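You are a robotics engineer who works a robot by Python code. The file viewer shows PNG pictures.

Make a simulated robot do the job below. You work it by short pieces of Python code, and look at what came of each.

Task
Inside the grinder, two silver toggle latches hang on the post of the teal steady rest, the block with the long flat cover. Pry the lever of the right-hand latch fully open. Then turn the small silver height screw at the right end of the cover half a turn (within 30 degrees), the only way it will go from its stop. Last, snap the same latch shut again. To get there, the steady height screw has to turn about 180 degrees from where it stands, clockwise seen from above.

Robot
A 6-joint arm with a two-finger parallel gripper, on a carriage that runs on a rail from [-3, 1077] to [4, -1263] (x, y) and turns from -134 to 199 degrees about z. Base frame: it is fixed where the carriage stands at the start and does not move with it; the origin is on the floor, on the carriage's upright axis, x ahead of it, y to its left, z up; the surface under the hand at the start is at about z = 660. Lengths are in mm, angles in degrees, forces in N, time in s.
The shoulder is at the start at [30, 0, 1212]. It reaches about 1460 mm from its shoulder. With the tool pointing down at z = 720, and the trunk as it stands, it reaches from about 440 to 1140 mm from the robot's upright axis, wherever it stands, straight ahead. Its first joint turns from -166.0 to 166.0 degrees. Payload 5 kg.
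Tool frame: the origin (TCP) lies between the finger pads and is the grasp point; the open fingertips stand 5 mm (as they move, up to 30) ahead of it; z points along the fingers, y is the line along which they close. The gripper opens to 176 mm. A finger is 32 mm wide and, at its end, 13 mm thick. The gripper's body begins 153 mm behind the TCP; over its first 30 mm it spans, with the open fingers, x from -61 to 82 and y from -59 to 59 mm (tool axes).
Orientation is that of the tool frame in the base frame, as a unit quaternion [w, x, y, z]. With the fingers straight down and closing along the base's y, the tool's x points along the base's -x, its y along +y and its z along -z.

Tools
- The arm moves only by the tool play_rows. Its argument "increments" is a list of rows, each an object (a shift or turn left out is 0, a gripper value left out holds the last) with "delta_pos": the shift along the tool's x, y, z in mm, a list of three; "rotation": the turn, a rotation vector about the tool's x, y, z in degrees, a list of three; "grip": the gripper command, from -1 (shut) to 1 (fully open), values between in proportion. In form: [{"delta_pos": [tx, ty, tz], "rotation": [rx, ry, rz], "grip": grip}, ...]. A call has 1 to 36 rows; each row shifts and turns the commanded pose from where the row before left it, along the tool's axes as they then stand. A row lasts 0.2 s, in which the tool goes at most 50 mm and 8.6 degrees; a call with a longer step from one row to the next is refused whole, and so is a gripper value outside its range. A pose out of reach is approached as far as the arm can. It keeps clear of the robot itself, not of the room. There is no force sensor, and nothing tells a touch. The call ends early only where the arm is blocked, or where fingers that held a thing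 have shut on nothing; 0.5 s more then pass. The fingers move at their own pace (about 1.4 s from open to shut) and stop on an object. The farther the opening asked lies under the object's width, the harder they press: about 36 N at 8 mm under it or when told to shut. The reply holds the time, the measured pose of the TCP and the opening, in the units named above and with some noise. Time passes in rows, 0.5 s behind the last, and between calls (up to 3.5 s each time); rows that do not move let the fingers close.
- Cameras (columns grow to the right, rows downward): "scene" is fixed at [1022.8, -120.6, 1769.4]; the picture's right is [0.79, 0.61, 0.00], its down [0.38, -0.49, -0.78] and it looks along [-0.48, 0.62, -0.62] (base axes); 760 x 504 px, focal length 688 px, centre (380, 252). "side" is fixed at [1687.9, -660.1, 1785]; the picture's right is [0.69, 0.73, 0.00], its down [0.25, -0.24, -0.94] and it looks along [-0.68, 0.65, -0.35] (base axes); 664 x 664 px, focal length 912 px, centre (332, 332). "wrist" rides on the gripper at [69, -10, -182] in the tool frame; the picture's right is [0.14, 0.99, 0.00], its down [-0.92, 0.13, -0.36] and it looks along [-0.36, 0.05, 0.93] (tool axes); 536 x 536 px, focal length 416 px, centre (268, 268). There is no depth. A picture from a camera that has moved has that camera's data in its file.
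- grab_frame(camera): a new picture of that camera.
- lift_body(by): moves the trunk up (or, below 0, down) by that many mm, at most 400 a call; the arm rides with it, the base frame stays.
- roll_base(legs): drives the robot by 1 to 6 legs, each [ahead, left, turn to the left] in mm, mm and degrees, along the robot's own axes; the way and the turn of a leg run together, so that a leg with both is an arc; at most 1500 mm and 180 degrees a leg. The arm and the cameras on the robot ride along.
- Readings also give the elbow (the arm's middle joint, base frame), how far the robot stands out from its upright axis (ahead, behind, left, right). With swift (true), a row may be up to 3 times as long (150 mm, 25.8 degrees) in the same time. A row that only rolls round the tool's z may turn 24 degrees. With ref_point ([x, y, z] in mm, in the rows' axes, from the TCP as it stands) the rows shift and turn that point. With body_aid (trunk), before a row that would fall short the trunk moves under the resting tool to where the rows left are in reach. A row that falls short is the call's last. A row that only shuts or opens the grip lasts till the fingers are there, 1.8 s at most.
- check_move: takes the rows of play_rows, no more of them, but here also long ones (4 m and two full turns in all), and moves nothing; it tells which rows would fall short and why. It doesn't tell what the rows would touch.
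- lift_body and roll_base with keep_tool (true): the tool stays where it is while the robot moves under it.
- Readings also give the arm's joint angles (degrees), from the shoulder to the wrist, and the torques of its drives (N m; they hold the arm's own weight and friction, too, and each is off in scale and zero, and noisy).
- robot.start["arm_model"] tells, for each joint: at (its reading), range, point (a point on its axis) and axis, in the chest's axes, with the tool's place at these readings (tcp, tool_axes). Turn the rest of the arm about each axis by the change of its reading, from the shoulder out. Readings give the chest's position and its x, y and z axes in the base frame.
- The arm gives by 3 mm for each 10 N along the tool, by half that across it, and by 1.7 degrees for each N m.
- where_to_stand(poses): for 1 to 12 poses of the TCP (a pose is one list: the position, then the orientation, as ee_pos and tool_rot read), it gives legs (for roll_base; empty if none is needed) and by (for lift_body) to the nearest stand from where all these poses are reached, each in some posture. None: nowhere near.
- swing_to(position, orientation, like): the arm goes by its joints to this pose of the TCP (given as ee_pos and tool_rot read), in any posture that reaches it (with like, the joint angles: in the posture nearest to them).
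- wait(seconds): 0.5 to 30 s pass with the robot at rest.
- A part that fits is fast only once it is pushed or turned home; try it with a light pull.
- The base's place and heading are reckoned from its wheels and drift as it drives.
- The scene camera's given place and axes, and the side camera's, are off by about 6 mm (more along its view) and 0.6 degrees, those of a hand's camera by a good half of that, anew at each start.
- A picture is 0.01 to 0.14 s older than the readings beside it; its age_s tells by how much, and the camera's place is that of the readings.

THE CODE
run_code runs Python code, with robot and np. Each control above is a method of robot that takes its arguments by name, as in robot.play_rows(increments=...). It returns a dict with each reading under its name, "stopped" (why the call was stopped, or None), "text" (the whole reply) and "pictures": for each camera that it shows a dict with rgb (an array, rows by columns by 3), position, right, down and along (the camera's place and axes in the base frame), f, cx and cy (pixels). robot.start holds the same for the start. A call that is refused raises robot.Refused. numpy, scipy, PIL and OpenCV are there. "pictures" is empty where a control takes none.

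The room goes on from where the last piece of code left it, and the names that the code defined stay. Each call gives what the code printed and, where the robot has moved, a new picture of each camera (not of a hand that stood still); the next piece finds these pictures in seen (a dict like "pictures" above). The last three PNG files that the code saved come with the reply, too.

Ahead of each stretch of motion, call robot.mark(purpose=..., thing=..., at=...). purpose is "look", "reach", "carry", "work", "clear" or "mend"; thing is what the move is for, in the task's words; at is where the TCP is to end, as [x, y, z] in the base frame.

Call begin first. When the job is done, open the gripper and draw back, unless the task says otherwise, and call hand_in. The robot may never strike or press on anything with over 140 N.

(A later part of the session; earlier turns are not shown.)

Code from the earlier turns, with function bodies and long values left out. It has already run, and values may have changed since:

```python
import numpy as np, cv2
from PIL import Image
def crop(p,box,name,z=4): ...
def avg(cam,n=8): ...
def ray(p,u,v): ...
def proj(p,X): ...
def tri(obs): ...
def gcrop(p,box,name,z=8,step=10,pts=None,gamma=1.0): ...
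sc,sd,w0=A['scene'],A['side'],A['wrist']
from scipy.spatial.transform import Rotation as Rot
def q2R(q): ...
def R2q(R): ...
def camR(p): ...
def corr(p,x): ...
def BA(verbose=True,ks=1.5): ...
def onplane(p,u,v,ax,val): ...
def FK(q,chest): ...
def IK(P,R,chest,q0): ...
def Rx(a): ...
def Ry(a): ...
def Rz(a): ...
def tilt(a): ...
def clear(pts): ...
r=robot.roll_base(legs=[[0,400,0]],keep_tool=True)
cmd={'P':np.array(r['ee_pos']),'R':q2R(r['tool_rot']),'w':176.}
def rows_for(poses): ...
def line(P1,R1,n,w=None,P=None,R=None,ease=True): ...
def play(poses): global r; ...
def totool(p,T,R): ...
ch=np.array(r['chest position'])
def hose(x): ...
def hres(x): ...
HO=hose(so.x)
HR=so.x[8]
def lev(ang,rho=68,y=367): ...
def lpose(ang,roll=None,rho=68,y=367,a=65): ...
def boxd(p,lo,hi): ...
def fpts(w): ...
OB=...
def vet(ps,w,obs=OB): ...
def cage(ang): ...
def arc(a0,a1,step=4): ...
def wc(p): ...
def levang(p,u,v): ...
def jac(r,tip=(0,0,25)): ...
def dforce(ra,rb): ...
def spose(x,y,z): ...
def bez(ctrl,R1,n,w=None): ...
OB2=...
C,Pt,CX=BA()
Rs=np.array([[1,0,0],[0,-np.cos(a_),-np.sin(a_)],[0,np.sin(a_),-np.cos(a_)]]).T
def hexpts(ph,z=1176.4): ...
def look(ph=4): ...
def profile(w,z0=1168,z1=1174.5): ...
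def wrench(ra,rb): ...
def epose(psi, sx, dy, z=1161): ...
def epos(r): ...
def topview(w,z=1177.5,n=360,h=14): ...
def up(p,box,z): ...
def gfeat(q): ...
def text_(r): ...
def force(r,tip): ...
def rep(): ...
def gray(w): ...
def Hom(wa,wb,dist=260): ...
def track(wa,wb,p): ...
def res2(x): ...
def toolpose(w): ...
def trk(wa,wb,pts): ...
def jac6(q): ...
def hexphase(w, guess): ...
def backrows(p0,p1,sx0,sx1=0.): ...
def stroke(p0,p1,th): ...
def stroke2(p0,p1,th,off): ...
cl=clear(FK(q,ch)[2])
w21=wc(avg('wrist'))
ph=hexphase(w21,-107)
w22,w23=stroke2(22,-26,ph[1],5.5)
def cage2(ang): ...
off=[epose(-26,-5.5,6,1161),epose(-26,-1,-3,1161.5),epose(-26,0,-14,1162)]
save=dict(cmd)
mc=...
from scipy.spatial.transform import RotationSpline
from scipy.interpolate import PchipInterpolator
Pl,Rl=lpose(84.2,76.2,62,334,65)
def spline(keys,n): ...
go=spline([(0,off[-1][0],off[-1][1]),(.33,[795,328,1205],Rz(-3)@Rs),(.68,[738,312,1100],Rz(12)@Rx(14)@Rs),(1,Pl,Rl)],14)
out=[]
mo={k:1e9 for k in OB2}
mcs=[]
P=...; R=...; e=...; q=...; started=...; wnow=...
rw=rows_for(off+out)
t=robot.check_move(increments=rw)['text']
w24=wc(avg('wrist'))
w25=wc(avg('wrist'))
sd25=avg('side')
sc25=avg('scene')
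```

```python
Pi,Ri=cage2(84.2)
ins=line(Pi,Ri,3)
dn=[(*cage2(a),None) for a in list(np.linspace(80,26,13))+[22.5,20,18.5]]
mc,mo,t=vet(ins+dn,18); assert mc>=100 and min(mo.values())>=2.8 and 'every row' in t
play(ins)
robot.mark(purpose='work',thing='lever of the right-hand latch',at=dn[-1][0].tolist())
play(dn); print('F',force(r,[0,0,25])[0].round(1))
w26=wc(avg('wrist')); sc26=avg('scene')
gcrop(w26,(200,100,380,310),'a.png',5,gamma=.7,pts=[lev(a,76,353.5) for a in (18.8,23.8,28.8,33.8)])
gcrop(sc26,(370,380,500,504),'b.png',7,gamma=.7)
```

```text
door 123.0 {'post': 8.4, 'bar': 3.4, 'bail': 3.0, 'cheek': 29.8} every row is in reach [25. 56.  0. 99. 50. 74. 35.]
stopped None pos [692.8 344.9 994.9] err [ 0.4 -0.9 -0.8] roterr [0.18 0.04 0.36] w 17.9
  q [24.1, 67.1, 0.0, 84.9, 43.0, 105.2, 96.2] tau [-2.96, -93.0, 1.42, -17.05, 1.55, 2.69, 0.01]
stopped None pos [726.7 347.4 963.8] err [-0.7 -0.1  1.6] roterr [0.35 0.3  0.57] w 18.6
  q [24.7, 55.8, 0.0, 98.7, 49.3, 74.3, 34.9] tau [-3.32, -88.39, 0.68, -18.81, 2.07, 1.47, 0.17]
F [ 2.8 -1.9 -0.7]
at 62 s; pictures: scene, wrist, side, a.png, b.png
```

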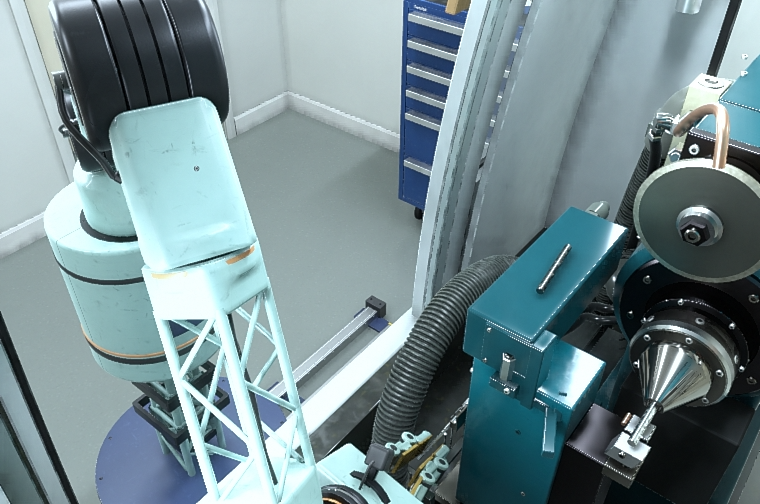

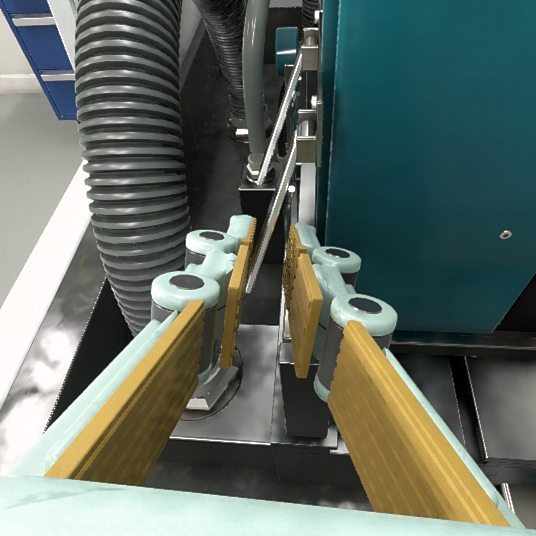

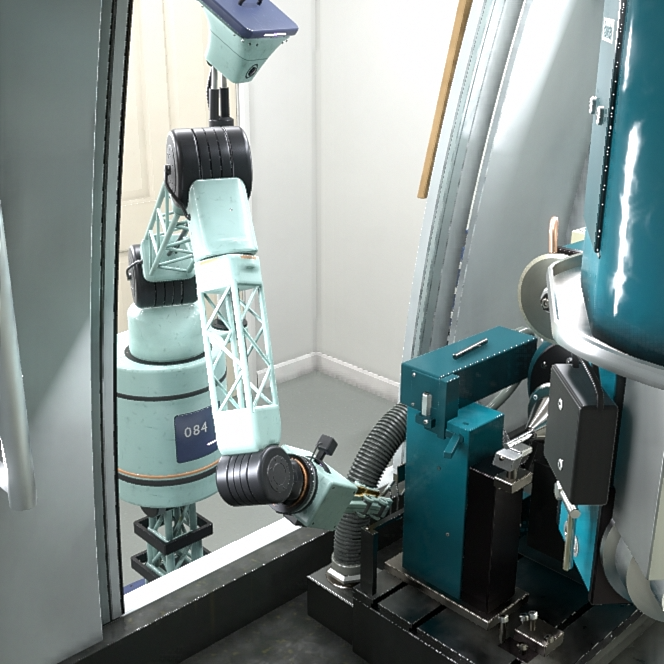

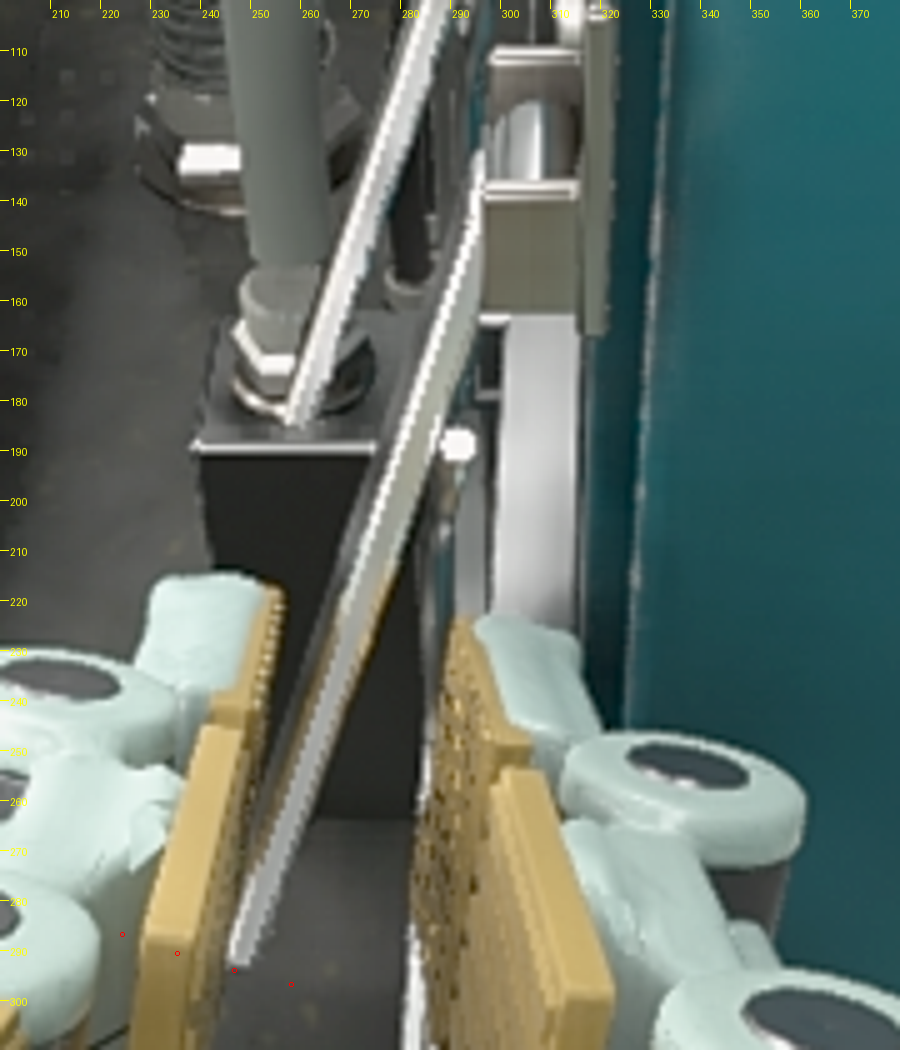

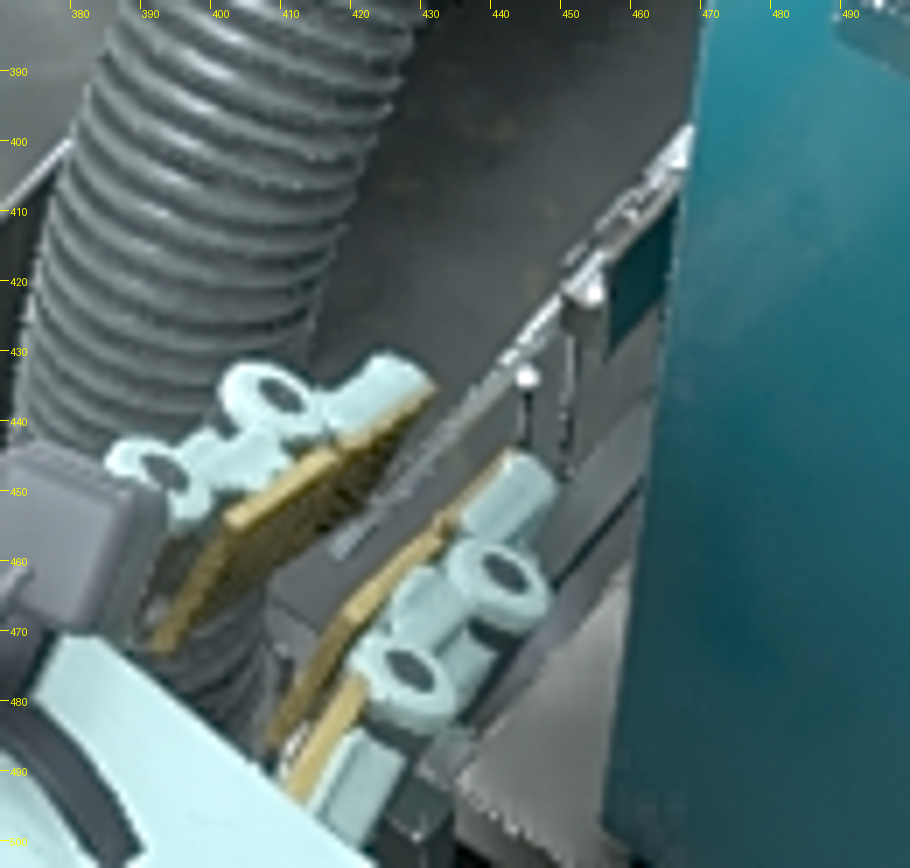

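```python
Pa,Ra=lpose(24.5,12,54,369,58); Pb,Rb=lpose(25,14,46,346,56)
ps=line(Pa,Ra,1)+line(Pb,Rb,2,P=Pa,R=Ra)
go=spline([(0,Pb,Rb),(.4,[712,312,1090],Ry(9)@tilt(46)),(1,[700,315,1300],tilt(28))],10)
go=[(P,R,176 if i>=2 else None) for i,(P,R,_) in enumerate(go)]
mc,mo,t=vet(ps+go,18); assert mc>=88 and min(mo.values())>=3 and 'every row' in t
mm=min(min(boxd(P+fpts(176)@R.T,*v) for k,v in OB2.items() if k!='lever') for P,R,_ in go[2:]); hh=min(np.linalg.norm((P+fpts(176)@R.T)[:,None]-HO[None],axis=2).min()-HR for P,R,_ in go[2:]); print(mm,hh); assert mm>15 and hh>15
robot.mark(purpose='clear',thing='lever of the right-hand latch',at=[700,315,1300])
play(ps+go)
sc27,sd27=avg('scene'),avg('side'); w27=wc(avg('wrist')); print(hexphase(w27,-175))
def upc(p,box,z): 
    im=Image.fromarray(p['rgb']).crop(box); return np.array(im.resize((im.width*z,im.height*z),Image.BICUBIC))
Image.fromarray(np.hstack([upc(p,(400,230,590,504),4) for p in (sc,sc27)])).save('a.png')
Image.fromarray(np.hstack([upc(p,(405,390,475,470),9) for p in (sc,sc27)])).save('b.png')
```

```text
door 118.0 {'post': 12.9, 'bar': 6.0, 'bail': 6.5, 'cheek': 29.9} every row is in reach [20. 22.  0. 99. 28. 71. 58.]
30.900944445502773 101.01348895156626
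stopped None pos [ 700.1  312.9 1299.5] err [ 0.1 -2.1 -0.5] roterr [-0.16  0.12  0.2 ] w 176.1
  q [19.9, 22.2, 0.0, 98.6, 27.5, 71.6, 58.4] tau [-2.31, -64.34, 0.5, -29.36, 1.94, 0.83, 0.09]
(1.4882711125538084, -187.0, [-1.5, 0.5])
at 65 s; pictures: scene, wrist, side, a.png, b.png
```

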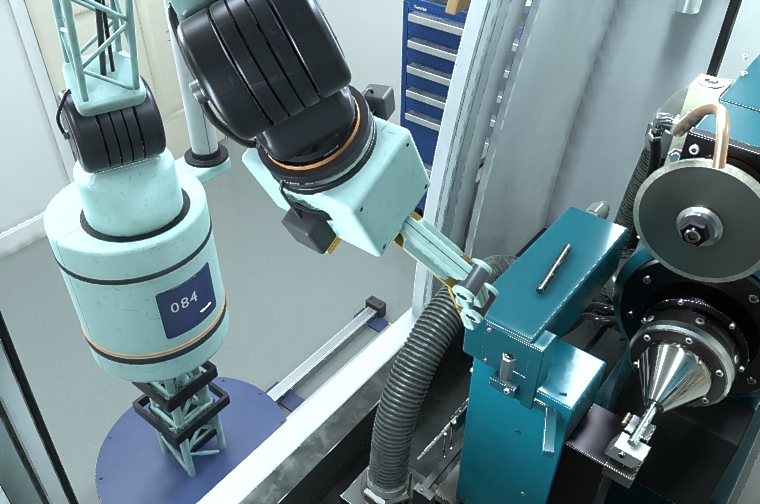

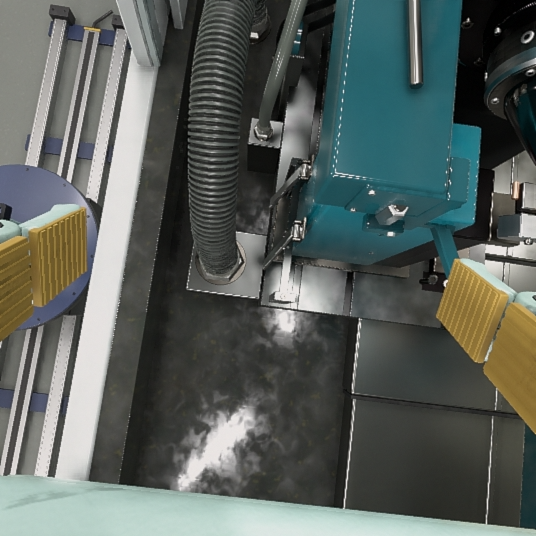

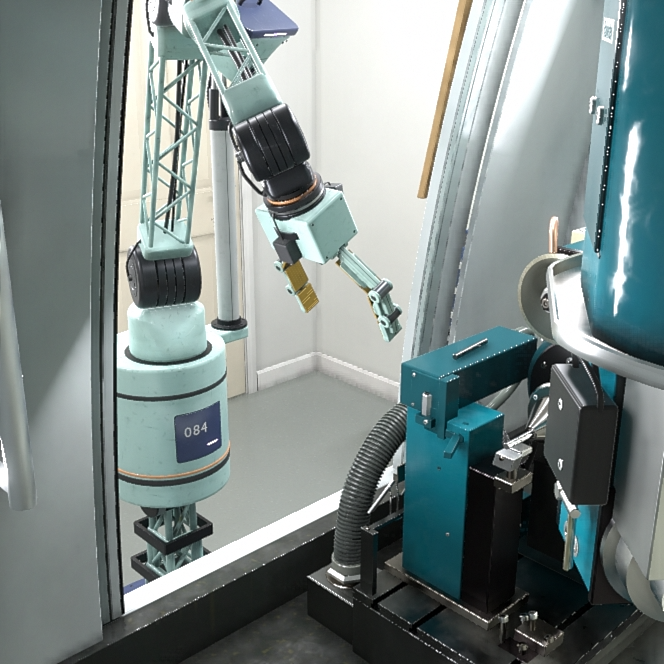

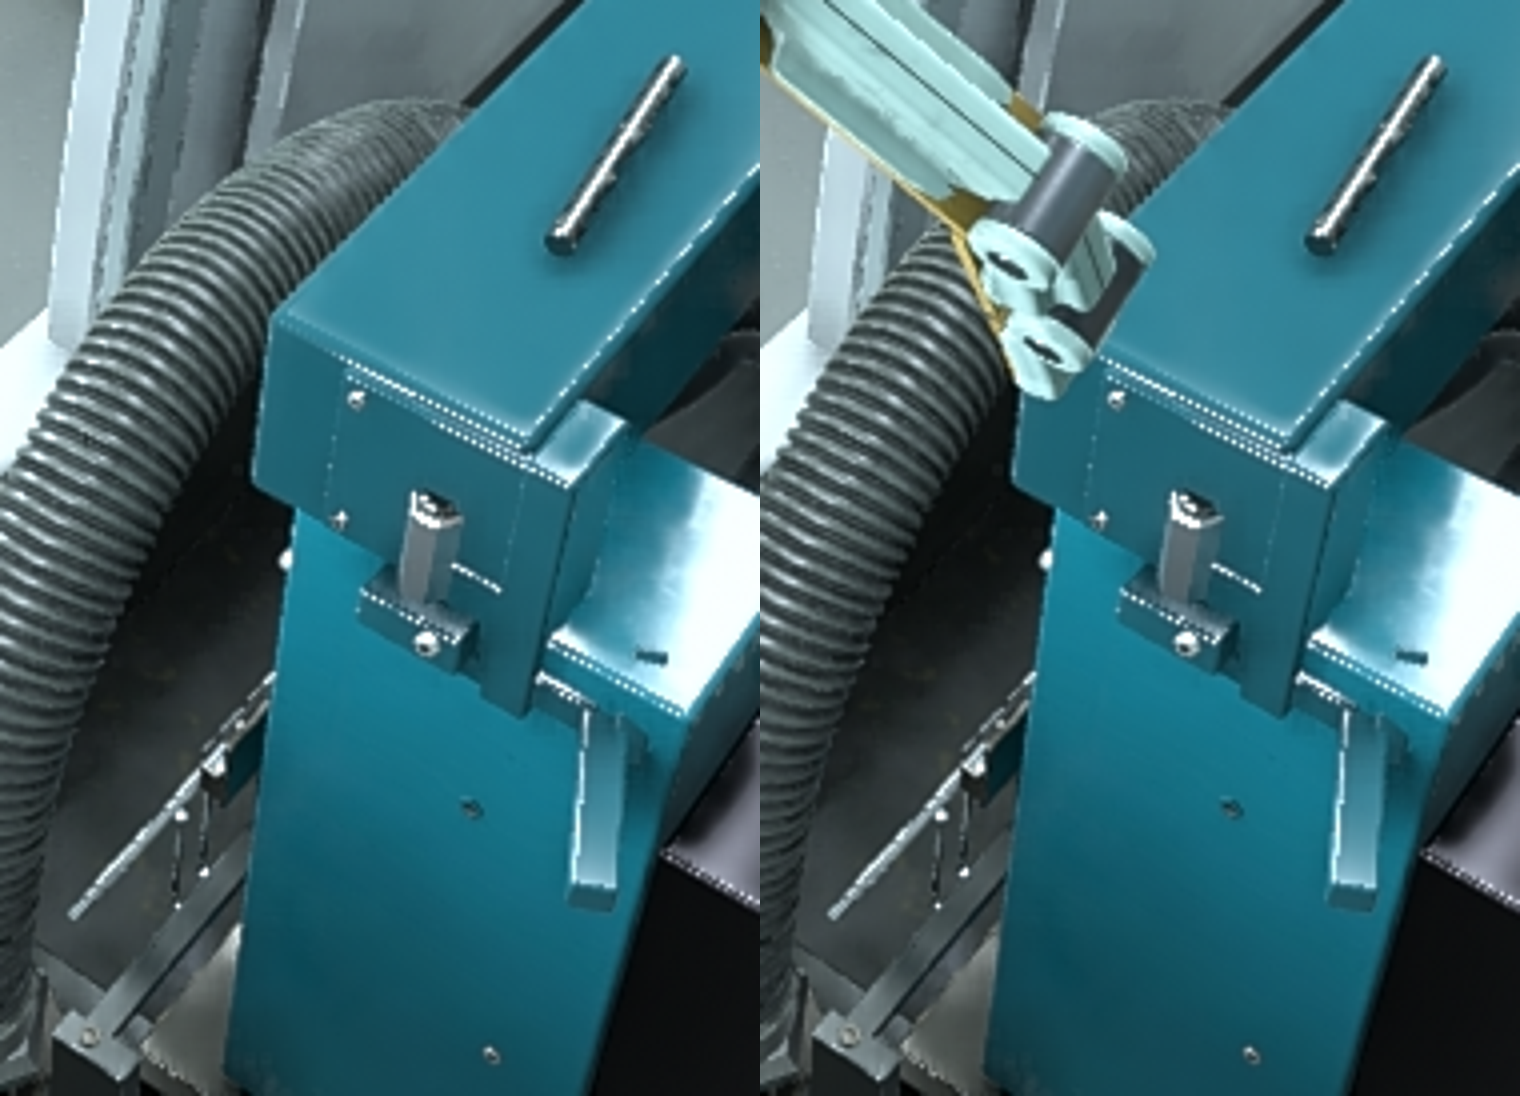

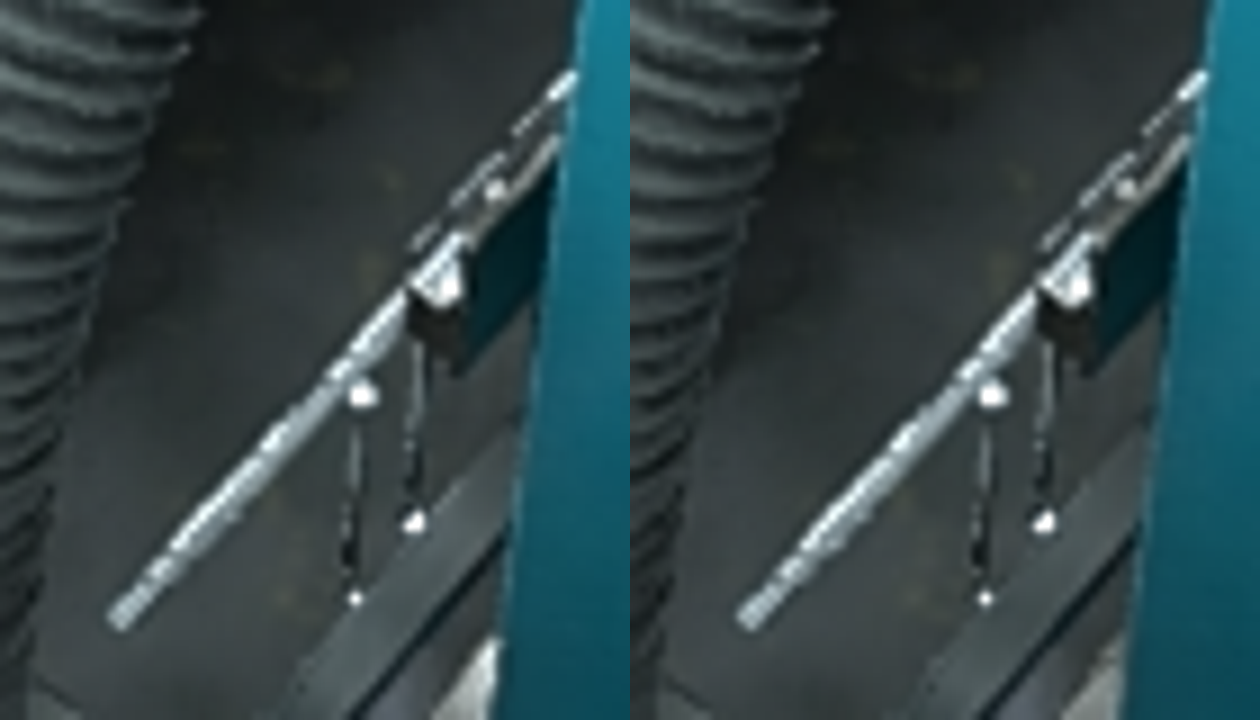

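```python
for p in (sd,sd25,sd27): print(p['rgb'][402:412,420:434,2].mean(0).round())
Image.fromarray(np.hstack([topview(w) for w in (C['w1'],w24,w27)])).save('a.png')
```

```text
[ 94. 106. 183. 179. 177. 180. 124. 112. 116. 119. 118.  87.  83.  90.]
[ 78.  92. 173. 176. 172. 174. 146. 108. 109. 113. 106.  77.  71.  76.]
[ 95. 103. 176. 176. 174. 175. 149. 113. 113. 118. 111.  88.  85.  90.]
at 65 s; pictures: a.png
```

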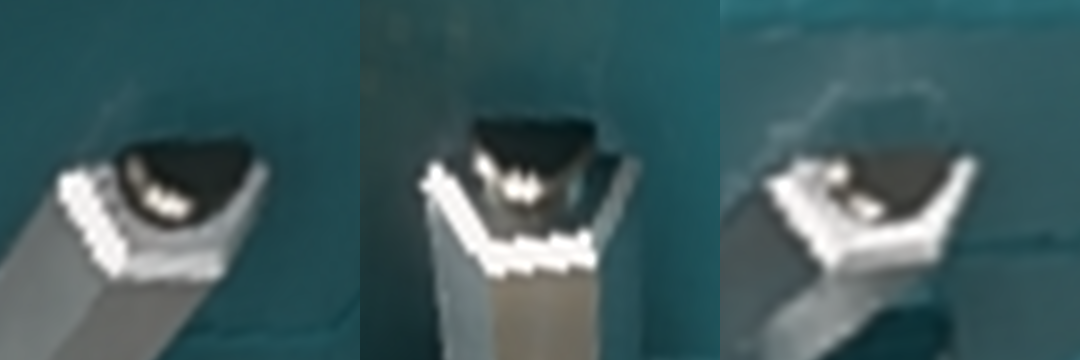

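Request:
hand_in()

```text
Handed in.
```

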